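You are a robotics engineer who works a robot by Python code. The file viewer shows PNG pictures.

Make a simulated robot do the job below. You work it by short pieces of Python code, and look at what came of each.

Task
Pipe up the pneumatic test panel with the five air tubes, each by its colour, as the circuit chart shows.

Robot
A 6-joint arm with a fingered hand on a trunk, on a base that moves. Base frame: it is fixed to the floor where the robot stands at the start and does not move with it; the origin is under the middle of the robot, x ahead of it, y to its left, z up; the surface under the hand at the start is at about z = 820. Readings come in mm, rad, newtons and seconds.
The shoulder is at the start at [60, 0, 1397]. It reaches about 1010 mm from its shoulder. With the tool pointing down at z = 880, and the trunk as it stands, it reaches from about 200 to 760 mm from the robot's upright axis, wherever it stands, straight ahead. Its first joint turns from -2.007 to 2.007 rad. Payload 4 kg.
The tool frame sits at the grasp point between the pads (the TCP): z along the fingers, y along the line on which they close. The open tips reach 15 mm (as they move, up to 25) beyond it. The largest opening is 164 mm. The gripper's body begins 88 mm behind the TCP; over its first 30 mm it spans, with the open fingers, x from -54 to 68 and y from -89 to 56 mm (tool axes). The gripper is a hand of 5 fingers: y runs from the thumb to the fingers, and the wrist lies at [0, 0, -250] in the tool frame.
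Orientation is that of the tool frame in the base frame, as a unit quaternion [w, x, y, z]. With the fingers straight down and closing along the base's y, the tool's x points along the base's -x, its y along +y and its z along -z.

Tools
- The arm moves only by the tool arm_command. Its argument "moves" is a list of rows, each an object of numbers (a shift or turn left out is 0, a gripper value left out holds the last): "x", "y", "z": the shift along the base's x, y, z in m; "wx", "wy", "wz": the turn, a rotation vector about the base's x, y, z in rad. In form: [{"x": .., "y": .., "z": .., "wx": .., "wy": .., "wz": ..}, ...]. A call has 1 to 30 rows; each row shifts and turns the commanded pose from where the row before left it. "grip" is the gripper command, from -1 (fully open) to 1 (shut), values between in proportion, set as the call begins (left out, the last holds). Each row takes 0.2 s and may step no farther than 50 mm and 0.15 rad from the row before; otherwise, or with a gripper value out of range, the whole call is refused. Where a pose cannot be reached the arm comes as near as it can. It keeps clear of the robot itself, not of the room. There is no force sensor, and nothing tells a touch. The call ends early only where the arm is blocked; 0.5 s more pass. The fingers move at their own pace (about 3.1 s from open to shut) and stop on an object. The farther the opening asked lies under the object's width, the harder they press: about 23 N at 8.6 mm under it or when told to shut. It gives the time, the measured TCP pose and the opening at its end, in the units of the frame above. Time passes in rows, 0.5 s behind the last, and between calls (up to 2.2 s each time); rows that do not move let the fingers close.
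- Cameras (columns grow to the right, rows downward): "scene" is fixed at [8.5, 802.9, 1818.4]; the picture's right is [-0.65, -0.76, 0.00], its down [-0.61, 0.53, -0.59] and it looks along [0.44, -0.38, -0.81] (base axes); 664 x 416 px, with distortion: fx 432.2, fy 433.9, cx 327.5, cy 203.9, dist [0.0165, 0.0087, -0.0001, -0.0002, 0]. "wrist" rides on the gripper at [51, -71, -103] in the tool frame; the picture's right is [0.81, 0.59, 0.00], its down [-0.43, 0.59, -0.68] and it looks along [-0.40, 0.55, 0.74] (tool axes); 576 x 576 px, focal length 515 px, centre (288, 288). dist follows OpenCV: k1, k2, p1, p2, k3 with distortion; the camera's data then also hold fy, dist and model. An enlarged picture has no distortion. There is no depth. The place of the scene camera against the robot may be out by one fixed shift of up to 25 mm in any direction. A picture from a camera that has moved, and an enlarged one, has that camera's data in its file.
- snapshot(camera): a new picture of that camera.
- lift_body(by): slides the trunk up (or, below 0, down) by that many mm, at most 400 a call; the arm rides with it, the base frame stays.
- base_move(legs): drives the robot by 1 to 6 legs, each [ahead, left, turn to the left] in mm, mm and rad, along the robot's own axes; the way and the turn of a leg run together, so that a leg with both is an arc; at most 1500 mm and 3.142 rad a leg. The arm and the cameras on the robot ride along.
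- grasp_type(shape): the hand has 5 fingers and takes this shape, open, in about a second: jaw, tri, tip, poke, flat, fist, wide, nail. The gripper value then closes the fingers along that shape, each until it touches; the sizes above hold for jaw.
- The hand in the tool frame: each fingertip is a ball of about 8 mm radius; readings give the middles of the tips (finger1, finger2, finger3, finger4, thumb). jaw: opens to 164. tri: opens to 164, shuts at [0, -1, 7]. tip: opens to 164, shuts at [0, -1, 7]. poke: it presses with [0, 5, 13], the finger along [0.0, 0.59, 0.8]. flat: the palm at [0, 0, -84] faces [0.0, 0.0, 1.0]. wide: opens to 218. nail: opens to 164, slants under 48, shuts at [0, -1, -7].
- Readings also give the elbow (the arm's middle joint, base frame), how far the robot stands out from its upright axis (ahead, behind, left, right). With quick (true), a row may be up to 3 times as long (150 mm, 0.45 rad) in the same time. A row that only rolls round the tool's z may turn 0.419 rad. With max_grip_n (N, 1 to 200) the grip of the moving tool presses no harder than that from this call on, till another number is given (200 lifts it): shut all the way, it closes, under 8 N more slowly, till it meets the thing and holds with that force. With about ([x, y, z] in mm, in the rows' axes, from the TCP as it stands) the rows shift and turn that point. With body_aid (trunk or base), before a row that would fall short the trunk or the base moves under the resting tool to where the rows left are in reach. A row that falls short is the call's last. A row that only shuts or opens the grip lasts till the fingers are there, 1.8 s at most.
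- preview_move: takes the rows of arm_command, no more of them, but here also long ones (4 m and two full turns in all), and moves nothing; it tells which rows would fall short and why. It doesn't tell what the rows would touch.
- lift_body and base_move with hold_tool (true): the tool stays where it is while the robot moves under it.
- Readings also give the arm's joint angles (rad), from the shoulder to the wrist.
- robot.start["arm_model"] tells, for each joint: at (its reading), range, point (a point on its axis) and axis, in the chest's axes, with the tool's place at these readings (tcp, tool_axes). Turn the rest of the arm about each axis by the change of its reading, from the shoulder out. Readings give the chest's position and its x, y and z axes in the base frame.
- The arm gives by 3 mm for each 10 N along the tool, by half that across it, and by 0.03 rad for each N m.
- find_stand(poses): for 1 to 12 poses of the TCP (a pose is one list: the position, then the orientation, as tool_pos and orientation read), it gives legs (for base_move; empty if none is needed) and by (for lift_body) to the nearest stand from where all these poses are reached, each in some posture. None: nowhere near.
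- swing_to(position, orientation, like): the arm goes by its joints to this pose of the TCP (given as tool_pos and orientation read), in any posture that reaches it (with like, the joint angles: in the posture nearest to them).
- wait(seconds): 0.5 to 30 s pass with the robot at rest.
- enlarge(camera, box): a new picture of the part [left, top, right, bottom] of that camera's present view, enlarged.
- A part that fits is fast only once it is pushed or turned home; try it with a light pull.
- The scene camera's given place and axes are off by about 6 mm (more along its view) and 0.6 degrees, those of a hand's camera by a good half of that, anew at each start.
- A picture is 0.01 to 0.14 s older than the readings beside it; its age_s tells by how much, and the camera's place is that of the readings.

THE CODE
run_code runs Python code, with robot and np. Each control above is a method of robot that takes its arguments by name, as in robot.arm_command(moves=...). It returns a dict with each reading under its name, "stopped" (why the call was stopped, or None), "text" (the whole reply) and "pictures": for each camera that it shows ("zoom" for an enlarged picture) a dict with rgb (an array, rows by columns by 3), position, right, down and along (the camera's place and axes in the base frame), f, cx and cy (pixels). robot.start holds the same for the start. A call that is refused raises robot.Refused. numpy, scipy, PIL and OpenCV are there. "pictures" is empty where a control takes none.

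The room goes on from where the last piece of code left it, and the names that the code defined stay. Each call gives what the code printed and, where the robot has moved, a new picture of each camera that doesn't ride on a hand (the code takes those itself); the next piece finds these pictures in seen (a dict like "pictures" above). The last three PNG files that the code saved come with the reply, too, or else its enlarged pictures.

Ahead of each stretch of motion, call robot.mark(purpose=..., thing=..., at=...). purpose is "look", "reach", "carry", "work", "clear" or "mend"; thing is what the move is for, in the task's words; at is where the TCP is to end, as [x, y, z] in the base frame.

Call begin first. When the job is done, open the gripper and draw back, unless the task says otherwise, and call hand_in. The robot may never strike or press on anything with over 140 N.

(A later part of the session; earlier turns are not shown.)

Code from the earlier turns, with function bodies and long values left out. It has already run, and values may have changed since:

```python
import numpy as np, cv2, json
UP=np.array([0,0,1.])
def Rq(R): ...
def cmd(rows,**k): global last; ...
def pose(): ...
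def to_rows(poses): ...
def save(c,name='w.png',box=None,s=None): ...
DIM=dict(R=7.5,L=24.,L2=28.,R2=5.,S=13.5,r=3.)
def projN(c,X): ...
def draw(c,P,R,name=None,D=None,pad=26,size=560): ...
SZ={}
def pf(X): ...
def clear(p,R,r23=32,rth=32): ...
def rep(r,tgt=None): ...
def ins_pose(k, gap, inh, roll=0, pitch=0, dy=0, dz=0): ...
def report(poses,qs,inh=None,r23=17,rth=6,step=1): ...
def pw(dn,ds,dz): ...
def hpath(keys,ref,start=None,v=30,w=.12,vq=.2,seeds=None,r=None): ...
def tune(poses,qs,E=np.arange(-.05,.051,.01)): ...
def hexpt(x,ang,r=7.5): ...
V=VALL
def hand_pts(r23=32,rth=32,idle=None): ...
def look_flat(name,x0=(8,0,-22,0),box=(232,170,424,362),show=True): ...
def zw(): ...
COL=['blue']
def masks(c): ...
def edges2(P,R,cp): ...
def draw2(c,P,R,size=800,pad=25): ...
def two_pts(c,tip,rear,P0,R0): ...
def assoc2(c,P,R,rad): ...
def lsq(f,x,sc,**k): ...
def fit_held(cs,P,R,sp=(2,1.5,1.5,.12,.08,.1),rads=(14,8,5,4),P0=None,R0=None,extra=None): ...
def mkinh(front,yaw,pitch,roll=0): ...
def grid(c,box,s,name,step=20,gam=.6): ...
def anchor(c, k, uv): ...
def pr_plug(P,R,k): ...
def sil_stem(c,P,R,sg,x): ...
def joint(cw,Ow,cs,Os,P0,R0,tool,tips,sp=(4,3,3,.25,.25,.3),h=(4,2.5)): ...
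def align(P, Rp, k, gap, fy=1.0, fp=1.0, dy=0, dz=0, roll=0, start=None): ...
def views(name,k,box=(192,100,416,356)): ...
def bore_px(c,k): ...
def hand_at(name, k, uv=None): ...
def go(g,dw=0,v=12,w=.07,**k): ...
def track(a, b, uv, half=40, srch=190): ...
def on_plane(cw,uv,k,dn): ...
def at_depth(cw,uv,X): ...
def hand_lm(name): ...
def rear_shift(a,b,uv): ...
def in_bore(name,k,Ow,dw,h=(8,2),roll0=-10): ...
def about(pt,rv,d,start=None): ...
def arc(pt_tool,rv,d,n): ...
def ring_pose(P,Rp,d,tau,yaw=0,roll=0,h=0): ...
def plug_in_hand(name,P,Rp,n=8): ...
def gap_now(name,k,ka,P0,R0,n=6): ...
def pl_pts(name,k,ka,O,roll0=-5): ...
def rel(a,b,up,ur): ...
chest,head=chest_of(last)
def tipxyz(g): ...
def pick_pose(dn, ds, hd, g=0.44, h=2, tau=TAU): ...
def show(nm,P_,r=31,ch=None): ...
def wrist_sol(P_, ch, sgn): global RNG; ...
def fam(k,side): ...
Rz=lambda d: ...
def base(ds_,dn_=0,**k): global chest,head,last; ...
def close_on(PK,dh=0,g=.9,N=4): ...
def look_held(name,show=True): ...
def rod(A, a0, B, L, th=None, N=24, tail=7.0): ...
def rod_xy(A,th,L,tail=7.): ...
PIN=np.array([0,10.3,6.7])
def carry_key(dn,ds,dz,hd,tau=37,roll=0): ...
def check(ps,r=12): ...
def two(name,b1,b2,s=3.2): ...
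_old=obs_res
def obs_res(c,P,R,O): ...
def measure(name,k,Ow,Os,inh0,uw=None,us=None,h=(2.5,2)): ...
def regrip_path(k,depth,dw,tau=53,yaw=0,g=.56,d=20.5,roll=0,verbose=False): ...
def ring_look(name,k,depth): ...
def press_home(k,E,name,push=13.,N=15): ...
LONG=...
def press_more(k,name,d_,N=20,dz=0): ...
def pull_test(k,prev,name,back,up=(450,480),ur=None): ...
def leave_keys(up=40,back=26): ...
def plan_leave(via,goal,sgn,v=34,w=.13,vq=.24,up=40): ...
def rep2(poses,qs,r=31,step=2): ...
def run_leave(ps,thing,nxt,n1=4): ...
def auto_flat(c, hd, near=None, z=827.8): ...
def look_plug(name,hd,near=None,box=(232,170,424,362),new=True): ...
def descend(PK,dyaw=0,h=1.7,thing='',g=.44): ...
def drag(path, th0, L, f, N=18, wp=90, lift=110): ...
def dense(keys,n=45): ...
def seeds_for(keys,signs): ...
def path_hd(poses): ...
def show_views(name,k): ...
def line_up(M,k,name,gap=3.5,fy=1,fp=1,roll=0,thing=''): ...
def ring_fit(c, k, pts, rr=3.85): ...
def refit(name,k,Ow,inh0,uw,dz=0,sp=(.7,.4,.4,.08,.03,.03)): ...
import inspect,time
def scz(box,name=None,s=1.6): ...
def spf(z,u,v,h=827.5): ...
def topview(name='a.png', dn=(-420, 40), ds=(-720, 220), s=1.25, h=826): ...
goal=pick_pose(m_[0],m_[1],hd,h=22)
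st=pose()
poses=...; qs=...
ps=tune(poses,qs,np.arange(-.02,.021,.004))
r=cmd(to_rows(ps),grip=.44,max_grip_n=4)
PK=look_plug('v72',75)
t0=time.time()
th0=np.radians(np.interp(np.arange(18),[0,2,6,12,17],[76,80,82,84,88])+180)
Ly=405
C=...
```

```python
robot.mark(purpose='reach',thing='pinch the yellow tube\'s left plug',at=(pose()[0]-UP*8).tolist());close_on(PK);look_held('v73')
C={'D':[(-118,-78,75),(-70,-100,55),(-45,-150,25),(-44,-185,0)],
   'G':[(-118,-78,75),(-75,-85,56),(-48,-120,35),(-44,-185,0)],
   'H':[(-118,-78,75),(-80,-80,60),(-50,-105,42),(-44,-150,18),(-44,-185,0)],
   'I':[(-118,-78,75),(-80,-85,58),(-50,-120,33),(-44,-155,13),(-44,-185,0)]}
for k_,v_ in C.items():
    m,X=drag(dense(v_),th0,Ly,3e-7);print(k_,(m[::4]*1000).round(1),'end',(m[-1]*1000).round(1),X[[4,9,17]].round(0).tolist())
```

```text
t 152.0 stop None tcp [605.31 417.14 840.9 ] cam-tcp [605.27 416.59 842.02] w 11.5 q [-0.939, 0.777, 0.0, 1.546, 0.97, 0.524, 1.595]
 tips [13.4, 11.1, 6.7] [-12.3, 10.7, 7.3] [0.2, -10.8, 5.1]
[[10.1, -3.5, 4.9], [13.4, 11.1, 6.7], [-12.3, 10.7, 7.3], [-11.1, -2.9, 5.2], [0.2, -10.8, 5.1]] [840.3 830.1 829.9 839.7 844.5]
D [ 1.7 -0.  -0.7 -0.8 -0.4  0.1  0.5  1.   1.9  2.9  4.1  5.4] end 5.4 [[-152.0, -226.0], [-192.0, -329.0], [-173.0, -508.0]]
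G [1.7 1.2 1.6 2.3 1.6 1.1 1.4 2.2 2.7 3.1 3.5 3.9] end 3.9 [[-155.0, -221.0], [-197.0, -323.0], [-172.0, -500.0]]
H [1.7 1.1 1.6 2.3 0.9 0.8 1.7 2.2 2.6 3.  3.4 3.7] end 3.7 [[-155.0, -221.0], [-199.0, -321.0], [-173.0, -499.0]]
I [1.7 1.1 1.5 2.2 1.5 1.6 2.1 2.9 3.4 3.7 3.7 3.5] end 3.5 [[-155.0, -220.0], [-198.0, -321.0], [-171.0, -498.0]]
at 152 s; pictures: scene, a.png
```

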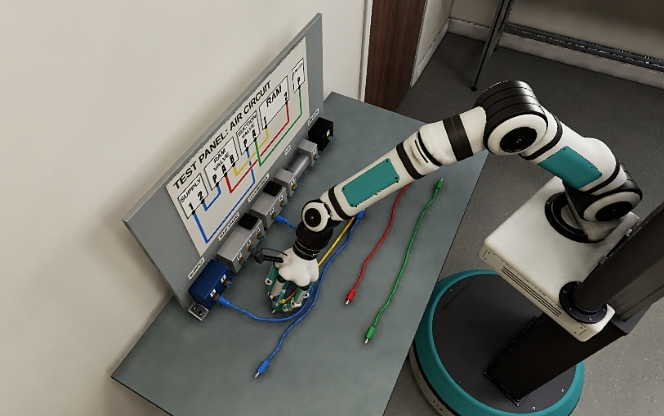

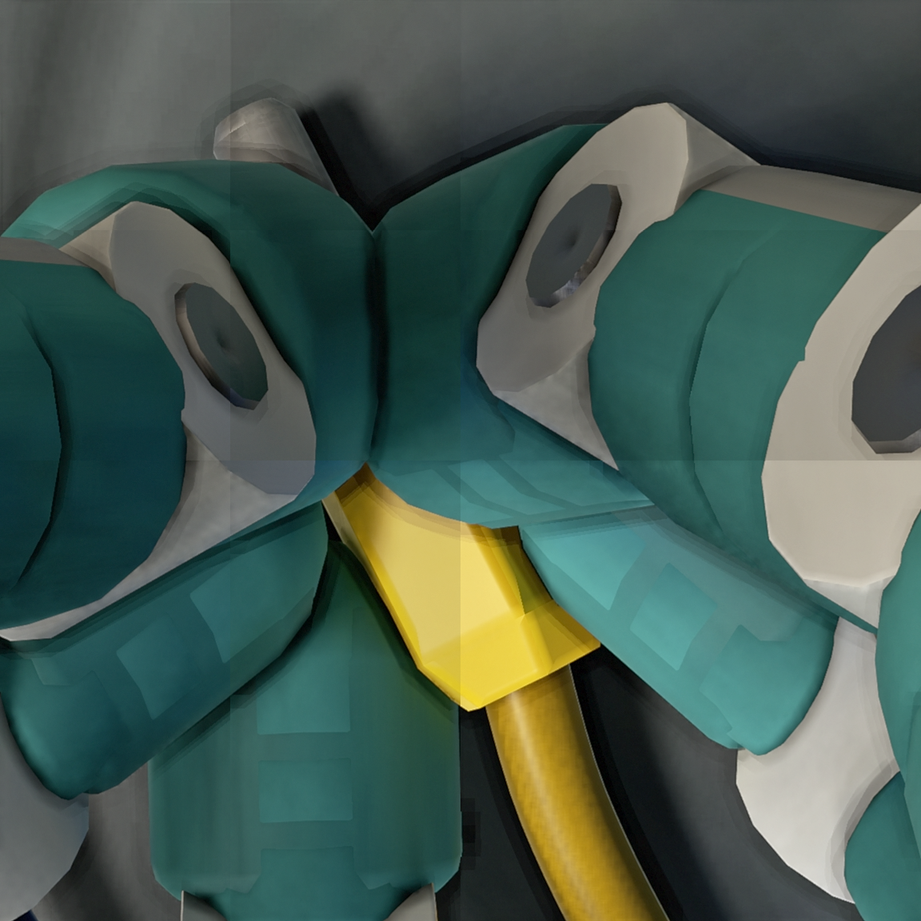

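```python
inh0=mkinh((19,.5,-10.7),2,-14);goal=ins_pose('VB',10,inh0);print(pf(goal[0]+goal[1]@PIN),np.degrees(np.arccos(-goal[1][2,2])))
p,R=pose();print(pf(p+R@PIN))
keys=[carry_key(-112,-78,-34,73,38),carry_key(-78,-84,-20,58,42),pw(-50,-118,-6),goal]
sd=seeds_for(keys,[1,1,0,-1]);poses,qs=hpath(keys,PIN,seeds=sd,v=20,w=.12,vq=.2);report(poses,qs,inh0)
m,X=drag(dense(path_hd(poses)),th0,Ly,3e-7);print((m[::3]*1000).round(1))
```

```text
[[ -44.34 -184.72    3.75]] 33.011336813112116
[[-119.34  -74.87  -45.82]]
[[0.98, 0.51, 1.62], [1.14, 0.33, 1.67], None, [2.46, -0.57, 1.17]]
0 [-115.  -54.  -48.] [77. -4.  0.] [-0.94  0.79  1.53  0.95  0.53  1.61] 66.1 f1 VP
1 [-112.  -56.  -43.] [77. -4.  0.] [-0.93  0.78  1.54  0.96  0.52  1.61] 64.1 f1 VP
2 [-104.  -59.  -34.] [74. -5.  0.] [-0.93  0.76  1.55  0.99  0.5   1.62] 59.0 f1 VP
3 [-89. -61. -28.] [69. -7.  0.] [-0.93  0.75  1.56  1.04  0.45  1.64] 50.7 f1 VP
4 [-75. -64. -23.] [63. -8.  0.] [-0.93  0.75  1.57  1.1   0.37  1.66] 43.8 f1 VP
5 [-62. -68. -18.] [ 58. -10.   0.] [-0.94  0.74  1.59  1.18  0.3   1.67] 38.8 f1 VP
6 [-52. -76. -14.] [ 52. -11.   0.] [-0.94  0.72  1.62  1.26  0.22  1.66] 34.6 f1 VP
7 [-43. -87. -10.] [ 46. -12.   0.] [-0.95  0.71  1.64  1.36  0.14  1.64] 31.6 f1 VP
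8 [-37. -98.  -7.] [ 40. -12.   0.] [-0.96  0.69  1.66  1.47  0.06  1.62] 28.9 f1 VA
9 [ -30. -113.   -4.] [ 32. -12.  -0.] [-0.98  0.68  1.67  1.63 -0.06  1.57] 26.2 f1 VA
10 [ -26. -124.   -2.] [ 26. -12.  -0.] [-1.    0.68  1.67  1.76 -0.15  1.52] 24.7 f1 VA
11 [ -23. -136.   -0.] [ 21. -11.  -0.] [-1.01  0.68  1.65  1.89 -0.23  1.46] 23.5 f1 VA
12 [ -22. -149.    1.] [15. -9. -1.] [-1.02  0.68  1.63  2.03 -0.32  1.4 ] 23.8 th VA
13 [ -21. -161.    1.] [ 9. -7. -1.] [-1.02  0.69  1.59  2.18 -0.41  1.33] 24.0 f1 VB
14 [ -22. -173.    1.] [ 5. -4. -0.] [-1.02  0.69  1.56  2.31 -0.49  1.26] 23.7 th VB
15 [ -23. -181.    0.] [ 2. -1. -0.] [-1.01  0.7   1.52  2.41 -0.54  1.2 ] 23.1 th VB
16 [ -23. -185.    0.] [-0.  0.  0.] [-1.01  0.7   1.51  2.46 -0.57  1.18] 23.1 th VB
[1.5 0.1 0.7 1.4 2.  1.4 1.4 1.6 2.1 2.6 3.1 3.4 3.7 3.9 4.1]
at 152 s; pictures: none, as the robot has not moved
```

```python
ps=tune(poses,qs,np.arange(-.03,.031,.004))
if ps:
    robot.mark(purpose='carry',thing='the yellow tube\'s left plug to '+LONG['VB'],at=goal[0].tolist());r=cmd(to_rows(ps));rep(r,goal);print(r['fingertips']);show_views('v74','VB')
```

```text
ok eps [-0.002, 0.002, 0.006, 0.01]
t 155.7 stop None tcp [683.77 302.69 891.2 ] cam-tcp [684.06 302.56 890.45] w 11.3 q [-1.011, 0.693, 0.0, 1.524, 2.438, -0.562, 1.204]
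 tips [11.4, 10.6, 6.6] [-9.6, 10.4, 6.8] [0.2, -10.8, 5.1]
 err [ 1.24  0.93 -0.94] rot(mrad) [ 2.35 -4.95 -3.64]
[[10.1, -3.5, 4.9], [11.4, 10.6, 6.6], [-9.6, 10.4, 6.8], [-11.0, -3.4, 3.9], [0.2, -10.8, 5.1]]
bores [248.44 225.4 ] [317.44 205.82]
at 156 s; pictures: scene, a.png, b.png
```

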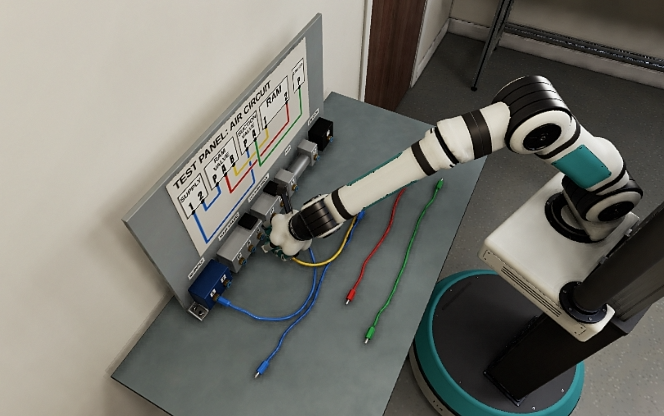

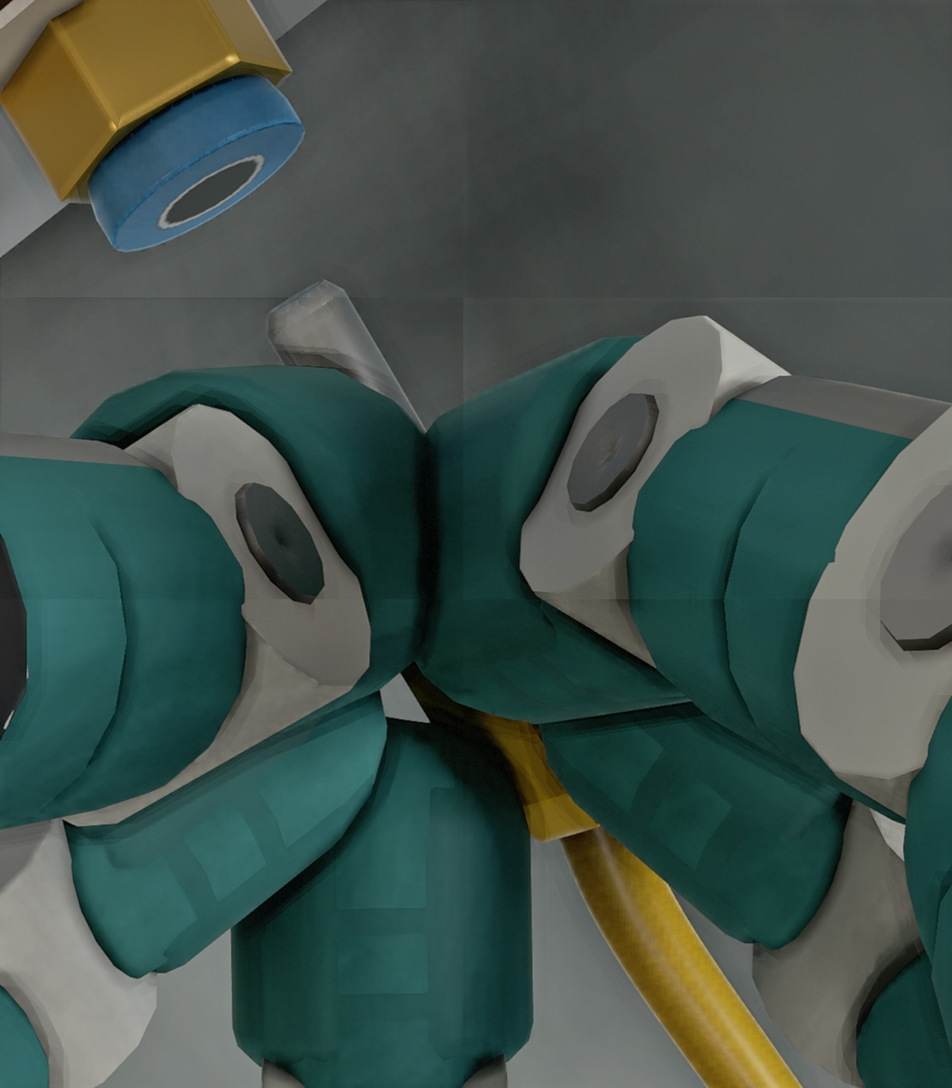

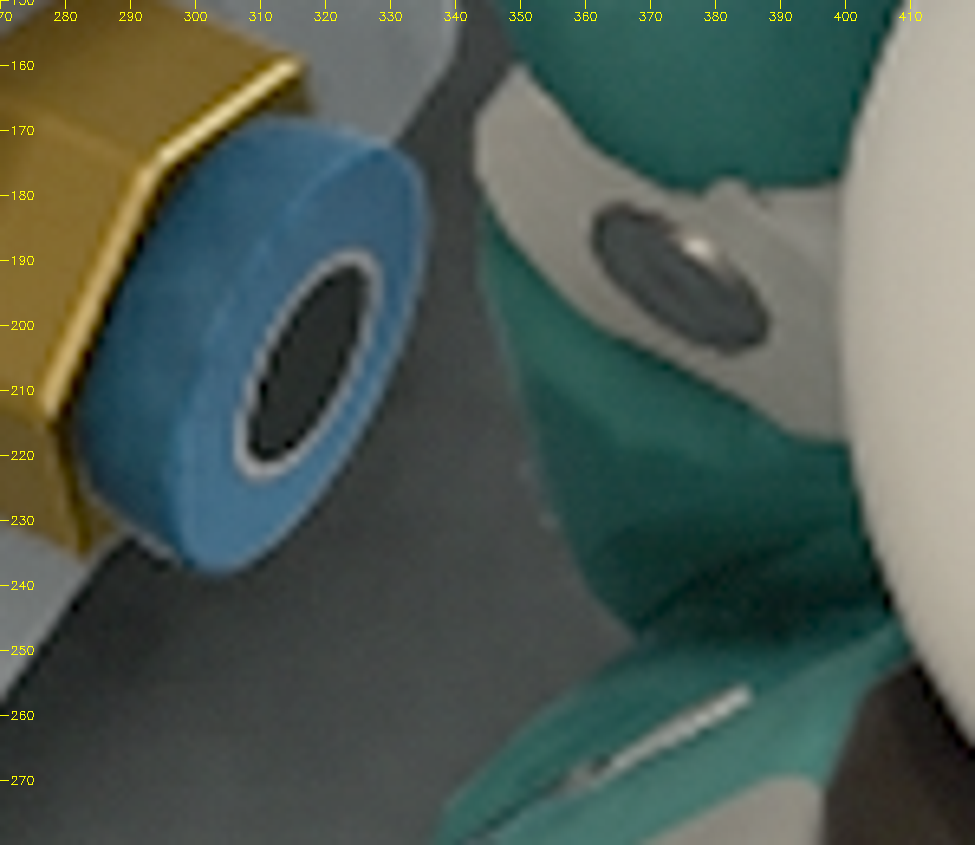

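```python
two('v74',(290,310,530,530),(560,800,760,1060),3.0)
z=SZ['v74'];im=z['rgb'][190:260,325:395].astype(float);im=np.clip((im-im.min())/(np.percentile(im,90)-im.min()),0,1)*255;save(cv2.resize(im.astype(np.uint8),None,fx=10,fy=10,interpolation=cv2.INTER_CUBIC),'b.png',s=1);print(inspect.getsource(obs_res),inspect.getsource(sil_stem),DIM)
```

```text
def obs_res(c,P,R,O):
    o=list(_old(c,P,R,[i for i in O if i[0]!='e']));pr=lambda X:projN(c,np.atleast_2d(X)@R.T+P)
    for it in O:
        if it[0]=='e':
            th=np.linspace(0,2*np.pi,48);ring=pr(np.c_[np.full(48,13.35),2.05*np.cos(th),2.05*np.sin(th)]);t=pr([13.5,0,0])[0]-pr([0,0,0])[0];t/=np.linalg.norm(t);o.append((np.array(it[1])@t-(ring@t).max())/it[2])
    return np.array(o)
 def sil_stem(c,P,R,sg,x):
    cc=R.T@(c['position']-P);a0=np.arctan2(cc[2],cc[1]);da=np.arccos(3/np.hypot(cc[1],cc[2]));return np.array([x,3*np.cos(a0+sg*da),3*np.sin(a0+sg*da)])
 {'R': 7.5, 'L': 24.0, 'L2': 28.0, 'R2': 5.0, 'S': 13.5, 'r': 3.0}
at 156 s; pictures: a.png, b.png
```

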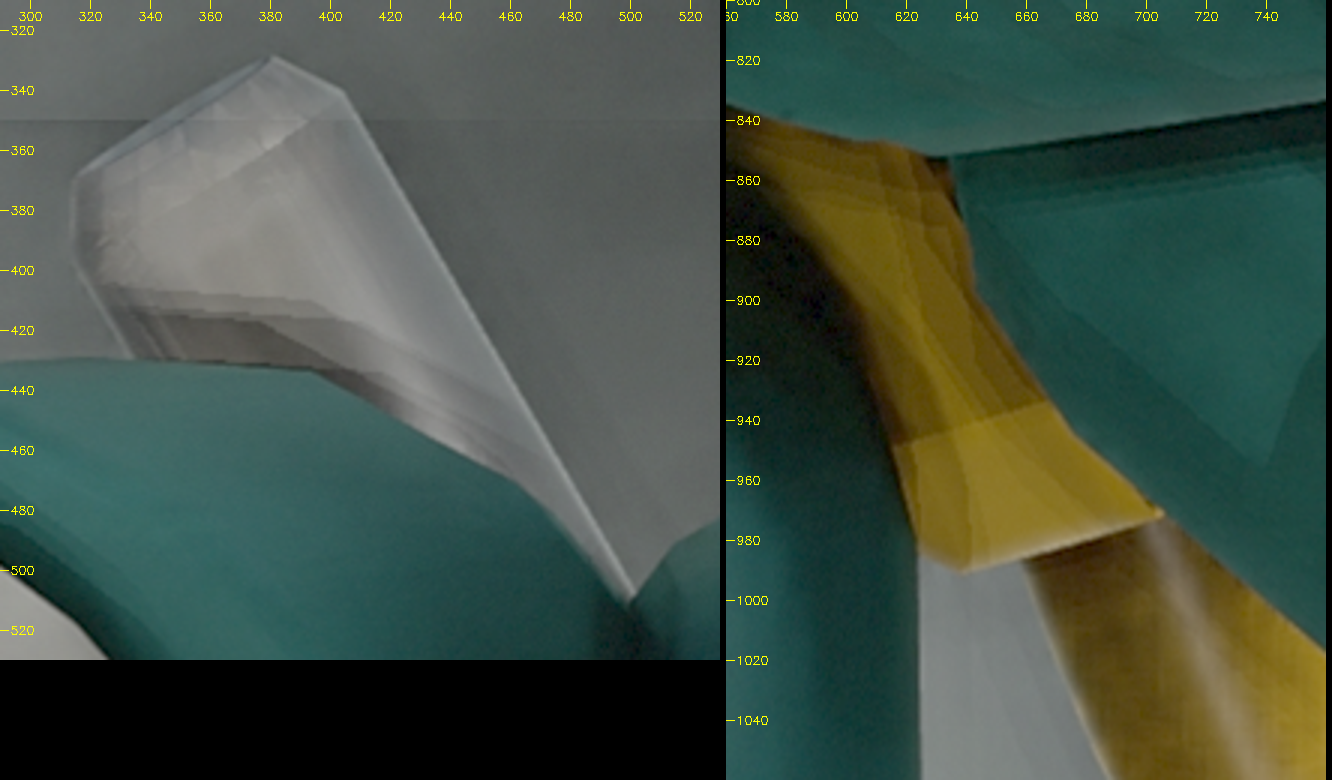

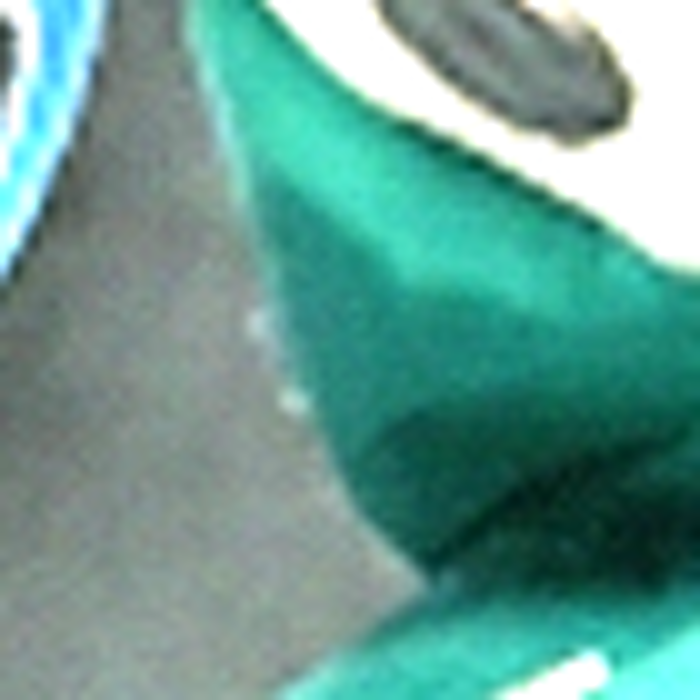

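```python
hp=hexpt
Ow=[('s',1,[(410,350),(455,425),(495,493)],1.5),('s',-1,[(322,410),(332,427)],1.5),('e',(348,348),1.5),
    ('p',hp(-28,120,5),(640,990),2.5),('l',(hp(-28,120,5),hp(-28,180,5)),[(700,973)],1.5),('l',(hp(-24,120,7.5),hp(-24,180,7.5)),[(620,948),(665,934)],2.),('l',(hp(-28,120,5),hp(-28,60,5)),[(626,983)],2.)]
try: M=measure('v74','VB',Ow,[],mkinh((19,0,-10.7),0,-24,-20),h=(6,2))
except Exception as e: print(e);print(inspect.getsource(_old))
cs=anchor(SZ['v74'],'VB',bore_px(SZ['v74'],'VB'))[0];save(draw(cs,M[0],M[1],size=700),'b.png')
```

```text
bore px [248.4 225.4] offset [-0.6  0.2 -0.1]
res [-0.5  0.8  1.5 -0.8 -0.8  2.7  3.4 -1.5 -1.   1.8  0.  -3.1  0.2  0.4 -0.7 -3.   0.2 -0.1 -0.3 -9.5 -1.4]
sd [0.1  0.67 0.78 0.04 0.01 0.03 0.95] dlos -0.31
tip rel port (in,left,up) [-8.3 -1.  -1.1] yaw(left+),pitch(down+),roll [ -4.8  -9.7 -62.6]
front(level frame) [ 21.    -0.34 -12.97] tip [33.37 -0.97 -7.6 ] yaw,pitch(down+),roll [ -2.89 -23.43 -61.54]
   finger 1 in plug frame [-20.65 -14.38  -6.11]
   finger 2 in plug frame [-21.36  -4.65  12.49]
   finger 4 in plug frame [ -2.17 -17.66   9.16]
at 156 s; pictures: a.png, b.png
```

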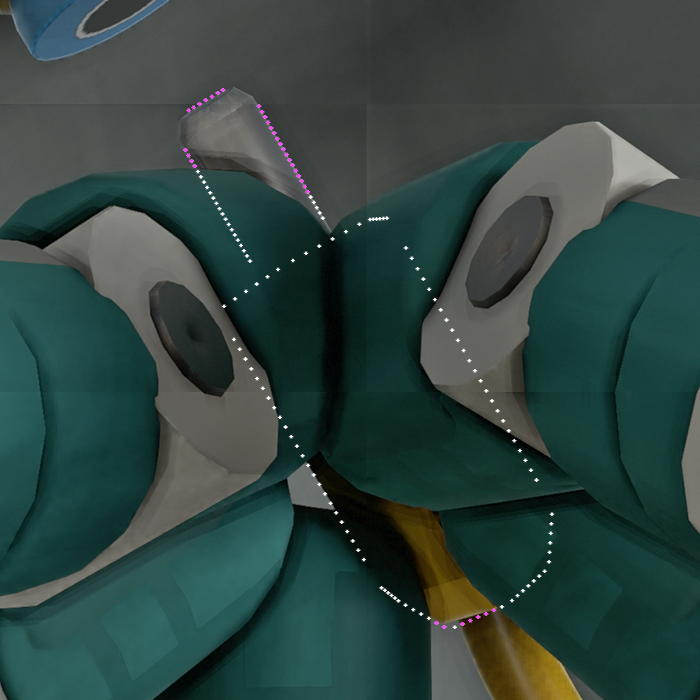

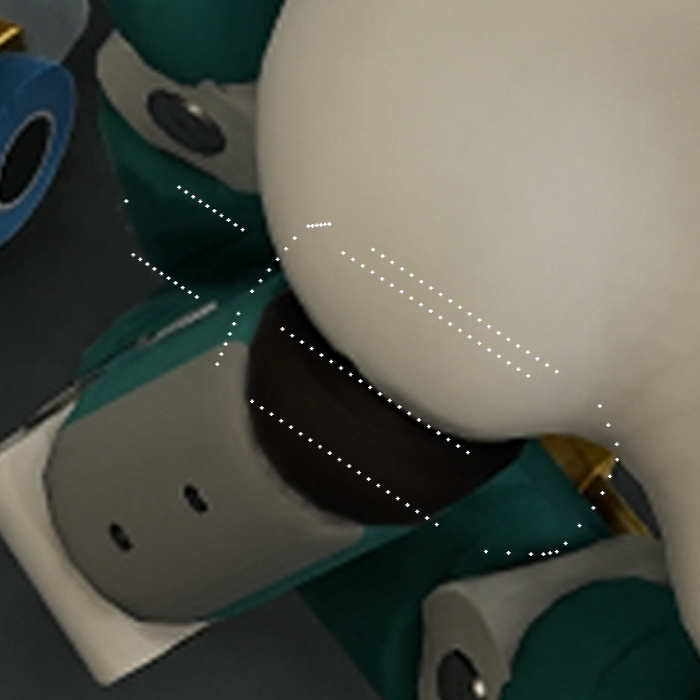

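```python
Ow=[('s',1,[(410,350),(455,425),(495,493)],1.5),('s',-1,[(322,410),(332,427)],1.5),('e',(348,348),1.5),
    ('p',hp(-28,60,5),(640,990),2.5),('l',(hp(-28,60,5),hp(-28,120,5)),[(700,973)],1.5),('l',(hp(-24,60,7.5),hp(-24,120,7.5)),[(620,948),(665,934)],2.),('l',(hp(-28,60,5),hp(-28,0,5)),[(626,983)],2.)]
M=measure('v74','VB',Ow,[],mkinh((19,0,-10.7),0,-24,0),h=(6,2))
def ov(cs,P,Rp,box,s,gam=.55):
    im=grid(cs,box,s,None,20,gam);pr=lambda X:(projN(cs,np.atleast_2d(X)@Rp.T+P)-box[:2]+.5)*s
    def ln(A,B,col=(255,255,255)):
        for t in np.linspace(0,1,9): u=pr(np.array(A)*(1-t)+np.array(B)*t)[0];cv2.circle(im,(int(u[0]),int(u[1])),1,col,-1)
    for a in range(0,360,60): ln(hp(-28,a,5),hp(-28,a+60,5));ln(hp(-24,a,7.5),hp(-24,a+60,7.5),(255,0,255)) if a<180 or a>=300 else 0
    for a in range(0,360,15): u=pr(hp(13.35,a,2.05))[0];cv2.circle(im,(int(u[0]),int(u[1])),1,(255,0,0),-1);u=pr(hp(11.8,a,3))[0];cv2.circle(im,(int(u[0]),int(u[1])),1,(0,255,255),-1)
    return im
save(np.hstack([ov(cs,M[0],M[1],(320,190,400,270),7),ov(cs,M[0],M[1],(490,290,570,370),7)]),'b.png',s=1)
```

```text
bore px [248.4 225.4] offset [-0.6  0.2 -0.1]
res [-1.   0.8  1.9 -0.8 -0.7  1.   1.8  0.7 -1.6  0.3 -0.8 -1.1  0.2  0.4 -1.3 -0.1 -0.3 -0.3 -0.5 -2.7  2.9]
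sd [0.11 0.36 0.95 0.04 0.03 0.01 0.95] dlos -0.46
tip rel port (in,left,up) [-8.9 -1.4  0.2] yaw(left+),pitch(down+),roll [ -7.1 -15.   -0.9]
front(level frame) [ 20.75  -0.27 -13.08] tip [32.55 -1.41 -6.62] yaw,pitch(down+),roll [ -5.52 -28.59   0.83]
   finger 1 in plug frame [-18.9  -13.14  11.43]
   finger 2 in plug frame [-20.43   7.8   11.97]
   finger 4 in plug frame [-0.07 -0.57 19.98]
at 156 s; pictures: a.png, b.png
```

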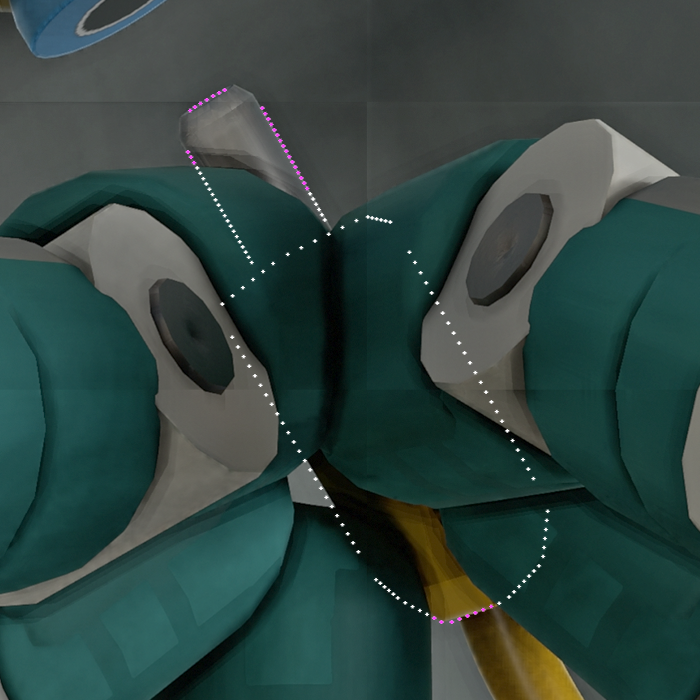

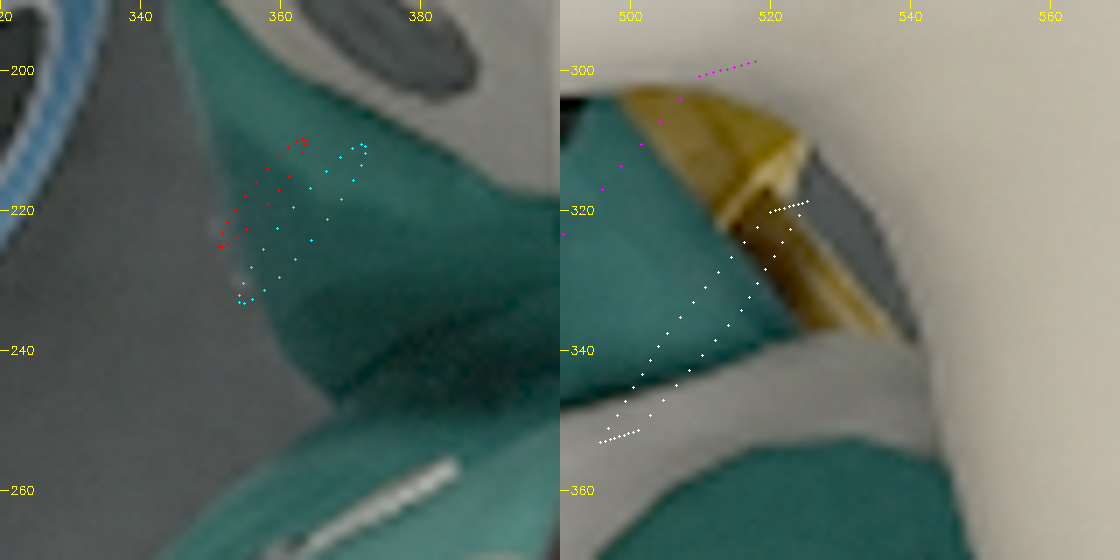

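```python
print([(a,projN(cs,(M[0]+M[1]@hp(-28,a,5))[None])[0].round(1).tolist()) for a in range(0,360,60)])
for a in (120,180):
    Os=[('p',hp(-28,a,5),(525,309),1.2),('s',-1,[(354.3,231)],1.5)]
    M=measure('v74','VB',Ow,Os,mkinh((19,0,-10.7),0,-24,0),h=(6,2))
    save(np.hstack([ov(cs,M[0],M[1],(320,190,400,270),7),ov(cs,M[0],M[1],(490,290,570,370),7)]),'c%d.png'%a,s=1)
```

```text
[(0, [495.3, 352.7]), (60, [504.8, 337.1]), (120, [519.6, 319.8]), (180, [524.8, 318.3]), (240, [515.4, 333.9]), (300, [500.7, 351.1])]
bore px [248.4 225.4] offset [-0.6  0.2 -0.1]
res [-0.5  0.9  1.8 -0.9 -0.9  2.3  2.5 -0.2 -1.   1.5 -0.5 -1.2 -1.7  0.4 -0.3  0.2  0.1 -0.5 -0.1 -0.1 -0.2 -2.4 -2.4  2.6]
sd [0.09 0.12 0.3  0.04 0.01 0.01 0.43] dlos -2.43
tip rel port (in,left,up) [-9.  -1.6  0.8] yaw(left+),pitch(down+),roll [ -5.6 -11.7  -1.4]
front(level frame) [ 21.04  -0.13 -13.54] tip [33.21 -0.94 -7.75] yaw,pitch(down+),roll [ -3.83 -25.38  -0.16]
   finger 1 in plug frame [-19.9  -12.85  10.83]
   finger 2 in plug frame [-20.91   8.13  11.38]
   finger 4 in plug frame [-1.26 -0.8  20.47]
bore px [248.4 225.4] offset [-0.6  0.2 -0.1]
res [-0.7  0.9  1.8 -0.8 -0.7  1.3  2.5 -0.2 -1.   1.1 -0.8 -2.3  2.1  1.3  0.3  0.2  0.2 -0.8 -0.2 -0.1 -0.2 -1.6 -2.6  2.4]
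sd [0.09 0.11 0.29 0.04 0.01 0.01 0.43] dlos -1.57
tip rel port (in,left,up) [-8.8 -1.5  0.6] yaw(left+),pitch(down+),roll [ -6.  -12.5  -2.9]
front(level frame) [ 20.94  -0.26 -13.12] tip [33.02 -1.16 -7.18] yaw,pitch(down+),roll [ -4.24 -26.12  -1.57]
   finger 1 in plug frame [-19.77 -13.12  10.31]
   finger 2 in plug frame [-20.91   7.82  11.45]
   finger 4 in plug frame [-1.09 -1.21 20.05]
at 156 s; pictures: c120.png, a.png, c180.png
```

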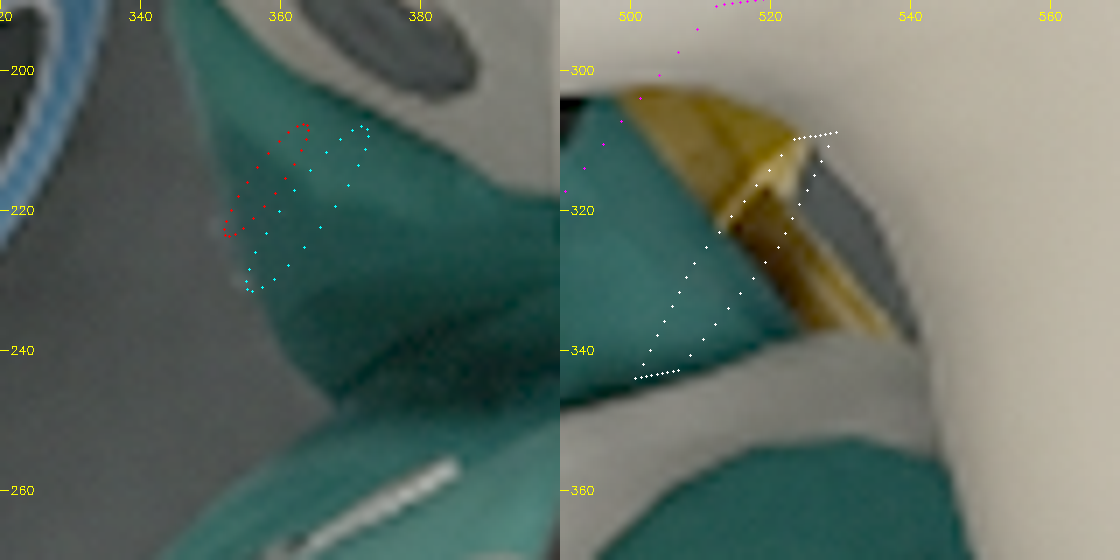

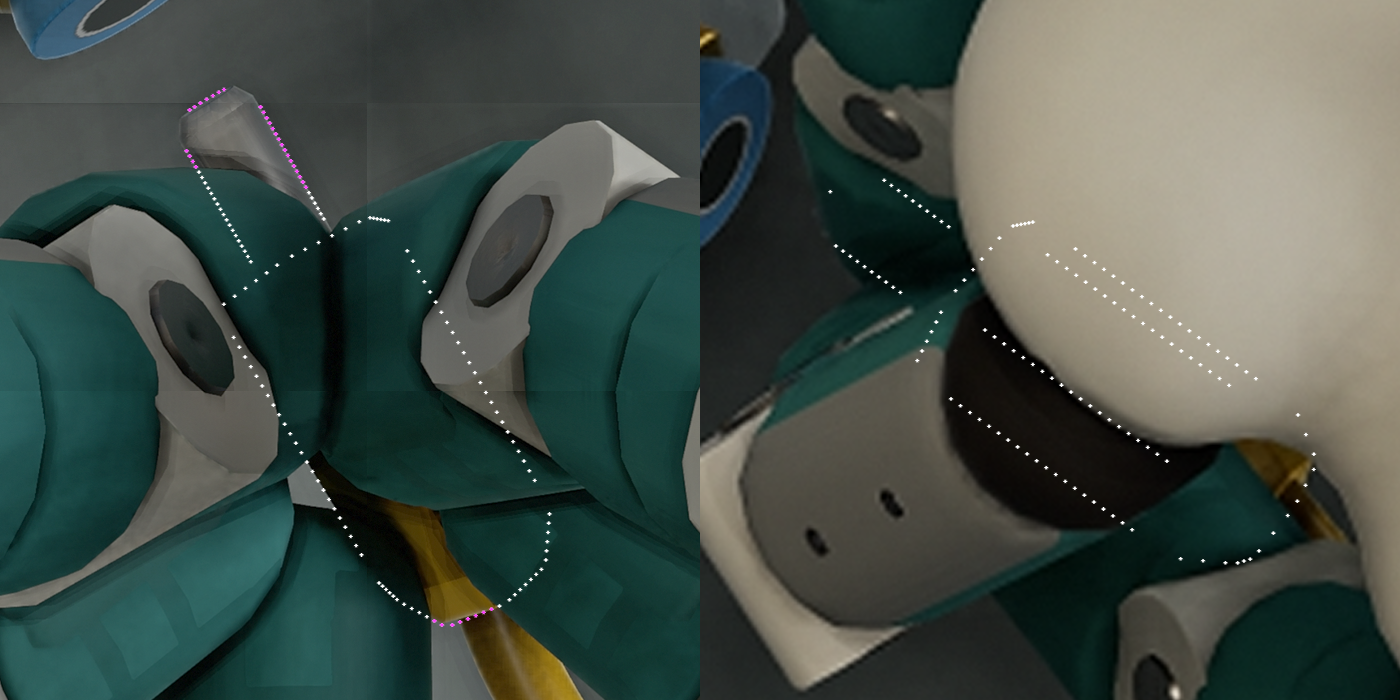

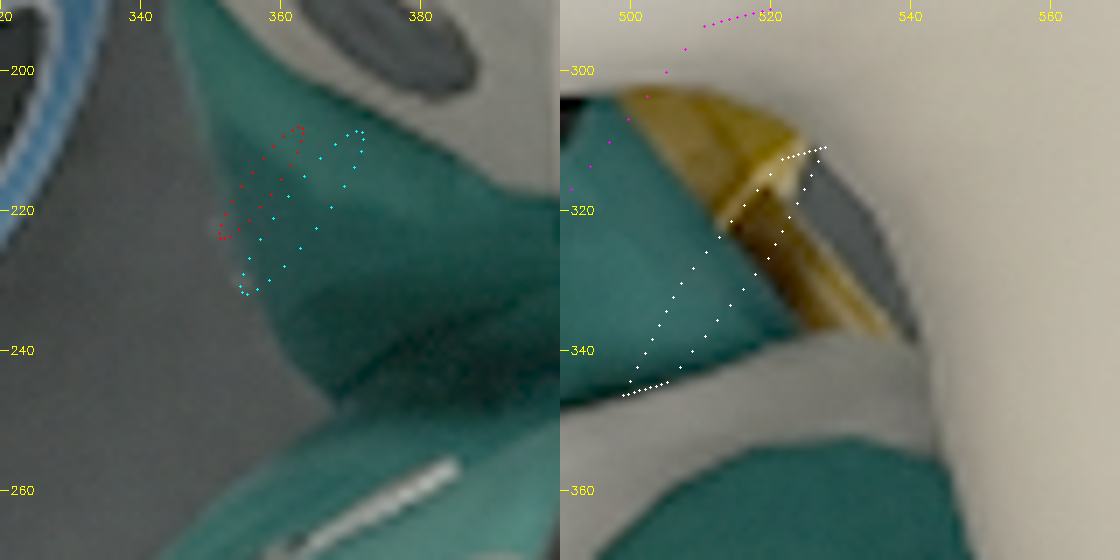

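```python
P,Rp,p,R,dw=M
for fy,fp,ro in((.7,.7,0),(.7,.7,5),(.7,.7,-5),(.7,.7,-8),(.5,.6,0),(.5,.6,-5)):
    for gap in(3.5,-9):
        g=align(P,Rp,'VB',gap,fy,fp,start=(p,R),roll=np.radians(ro));q=wrist_sol((g[0]-dw,g[1]),chest,-1);print(fy,fp,ro,gap,q[4:].round(2),clear(g[0],g[1],15,11),end=' | ')
    print()
```

```text
0.7 0.7 0 3.5 [ 2.79 -0.68  0.78] (np.float64(13.4), 'th', 'VB') | 0.7 0.7 0 -9 [ 2.81 -0.7   0.75] (np.float64(3.9), 'th', 'VB') | 
0.7 0.7 5 3.5 [ 2.71 -0.77  0.82] (np.float64(13.4), 'th', 'VB') | 0.7 0.7 5 -9 [ 2.72 -0.79  0.79] (np.float64(3.9), 'th', 'VB') | 
0.7 0.7 -5 3.5 [ 2.89 -0.59  0.71] (np.float64(13.4), 'th', 'VB') | 0.7 0.7 -5 -9 [ 2.91 -0.61  0.69] (np.float64(3.9), 'th', 'VB') | 
0.7 0.7 -8 3.5 [ 2.97 -0.54  0.65] (np.float64(13.4), 'th', 'VB') | 0.7 0.7 -8 -9 [ 2.98 -0.56  0.63] (np.float64(3.9), 'th', 'VB') | 
0.5 0.6 0 3.5 [ 2.75 -0.67  0.84] (np.float64(13.6), 'th', 'VB') | 0.5 0.6 0 -9 [ 2.76 -0.68  0.81] (np.float64(3.9), 'th', 'VB') | 
0.5 0.6 -5 3.5 [ 2.84 -0.58  0.78] (np.float64(13.6), 'th', 'VB') | 0.5 0.6 -5 -9 [ 2.86 -0.6   0.75] (np.float64(3.9), 'th', 'VB') |
at 156 s; pictures: none, as the robot has not moved
```

```python
line_up(M,'VB','v75',3.5,.7,.7,2.5,thing='the yellow tube\'s left plug')
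```

```text
7 rows; j5 [np.float64(2.45), np.float64(2.62), np.float64(2.75)] j6 [np.float64(-0.57), np.float64(-0.64), np.float64(-0.73)] end [-0.97  0.77  1.34  2.75 -0.73  0.8 ] err 0.0 min clear (np.float64(11.3), 'th', 'VB')
every row is in reach

t 157.2 stop None tcp [691.51 303.99 894.2 ] cam-tcp [692.18 301.39 895.86] w 11.3 q [-0.974, 0.747, 0.0, 1.363, 2.744, -0.719, 0.81]
 tips [11.4, 10.6, 6.6] [-9.6, 10.4, 6.8] [0.2, -10.8, 5.1]
[[10.1, -3.5, 4.9], [11.4, 10.6, 6.6], [-9.6, 10.4, 6.8], [-11.0, -3.4, 3.9], [0.2, -10.8, 5.1]]
bores [270.09 299.21] None
at 157 s; pictures: scene, a.png, b.png
```

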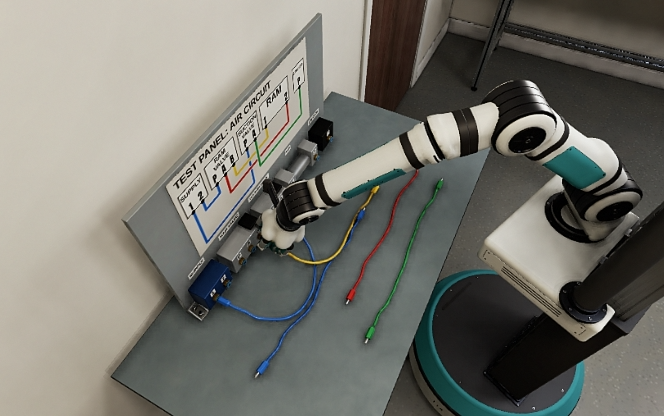

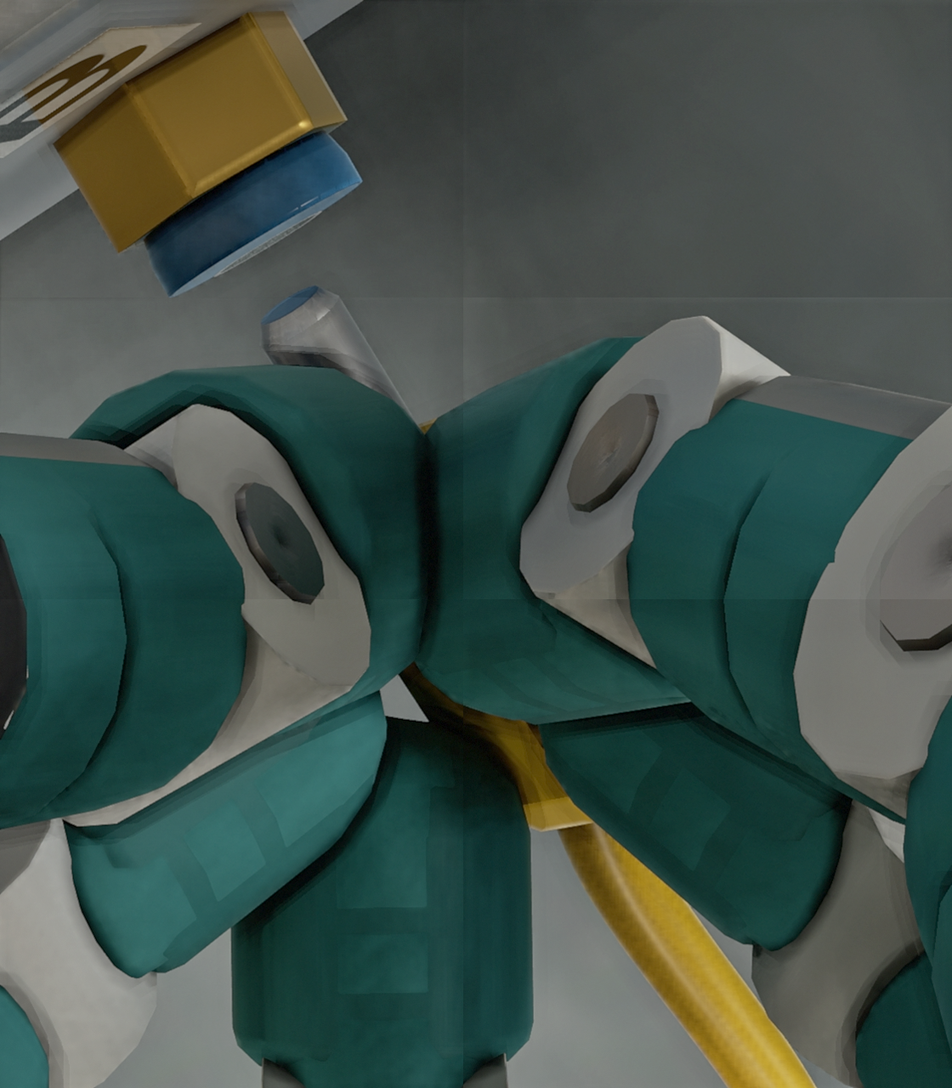

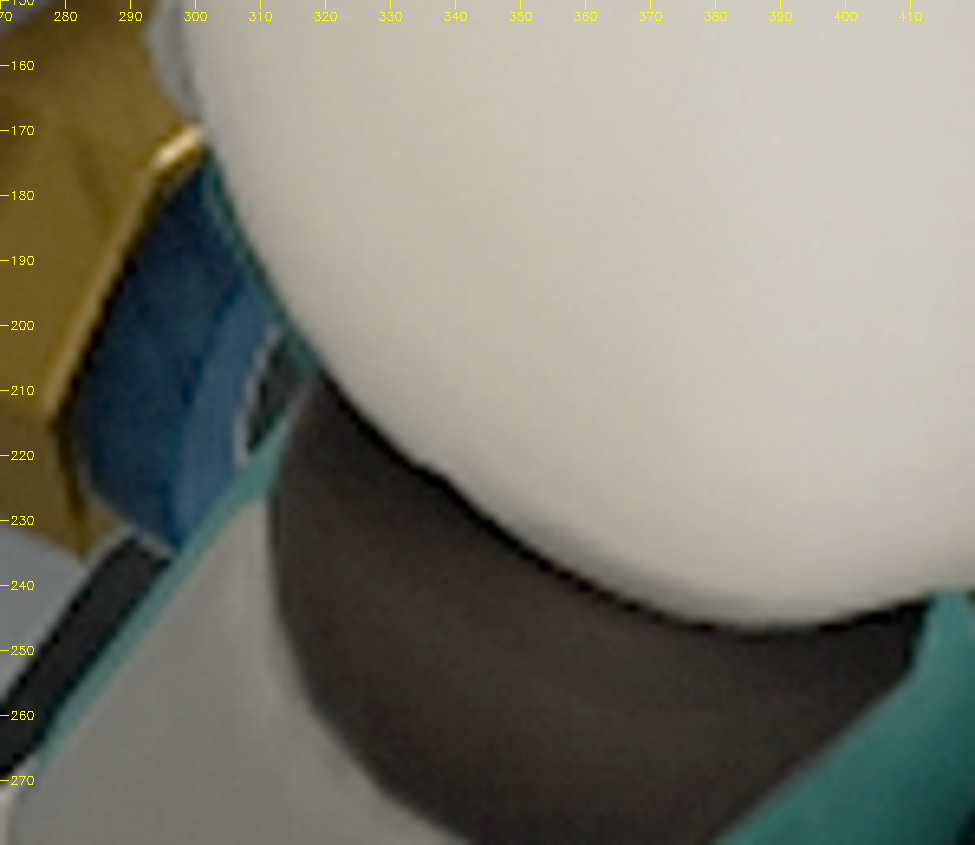

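```python
A=grid(V['v75'],(295,320,435,450),5,None,10,.6);B=grid(V['v74'],(295,315,435,445),5,None,10,.6);save(np.hstack([A,B]),'a.png',s=1)
A=grid(V['v75'],(180,180,450,370),3.4,None,20,.6);B=grid(V['v75'],(590,880,740,1070),3.4,None,20,.55);save(np.hstack([A,B]),'b.png',s=1)
save(grid(V['v75'],(440,450,560,550),6,None,10,.5),'c.png',s=1)
```

```text
at 157 s; pictures: a.png, b.png, c.png
```

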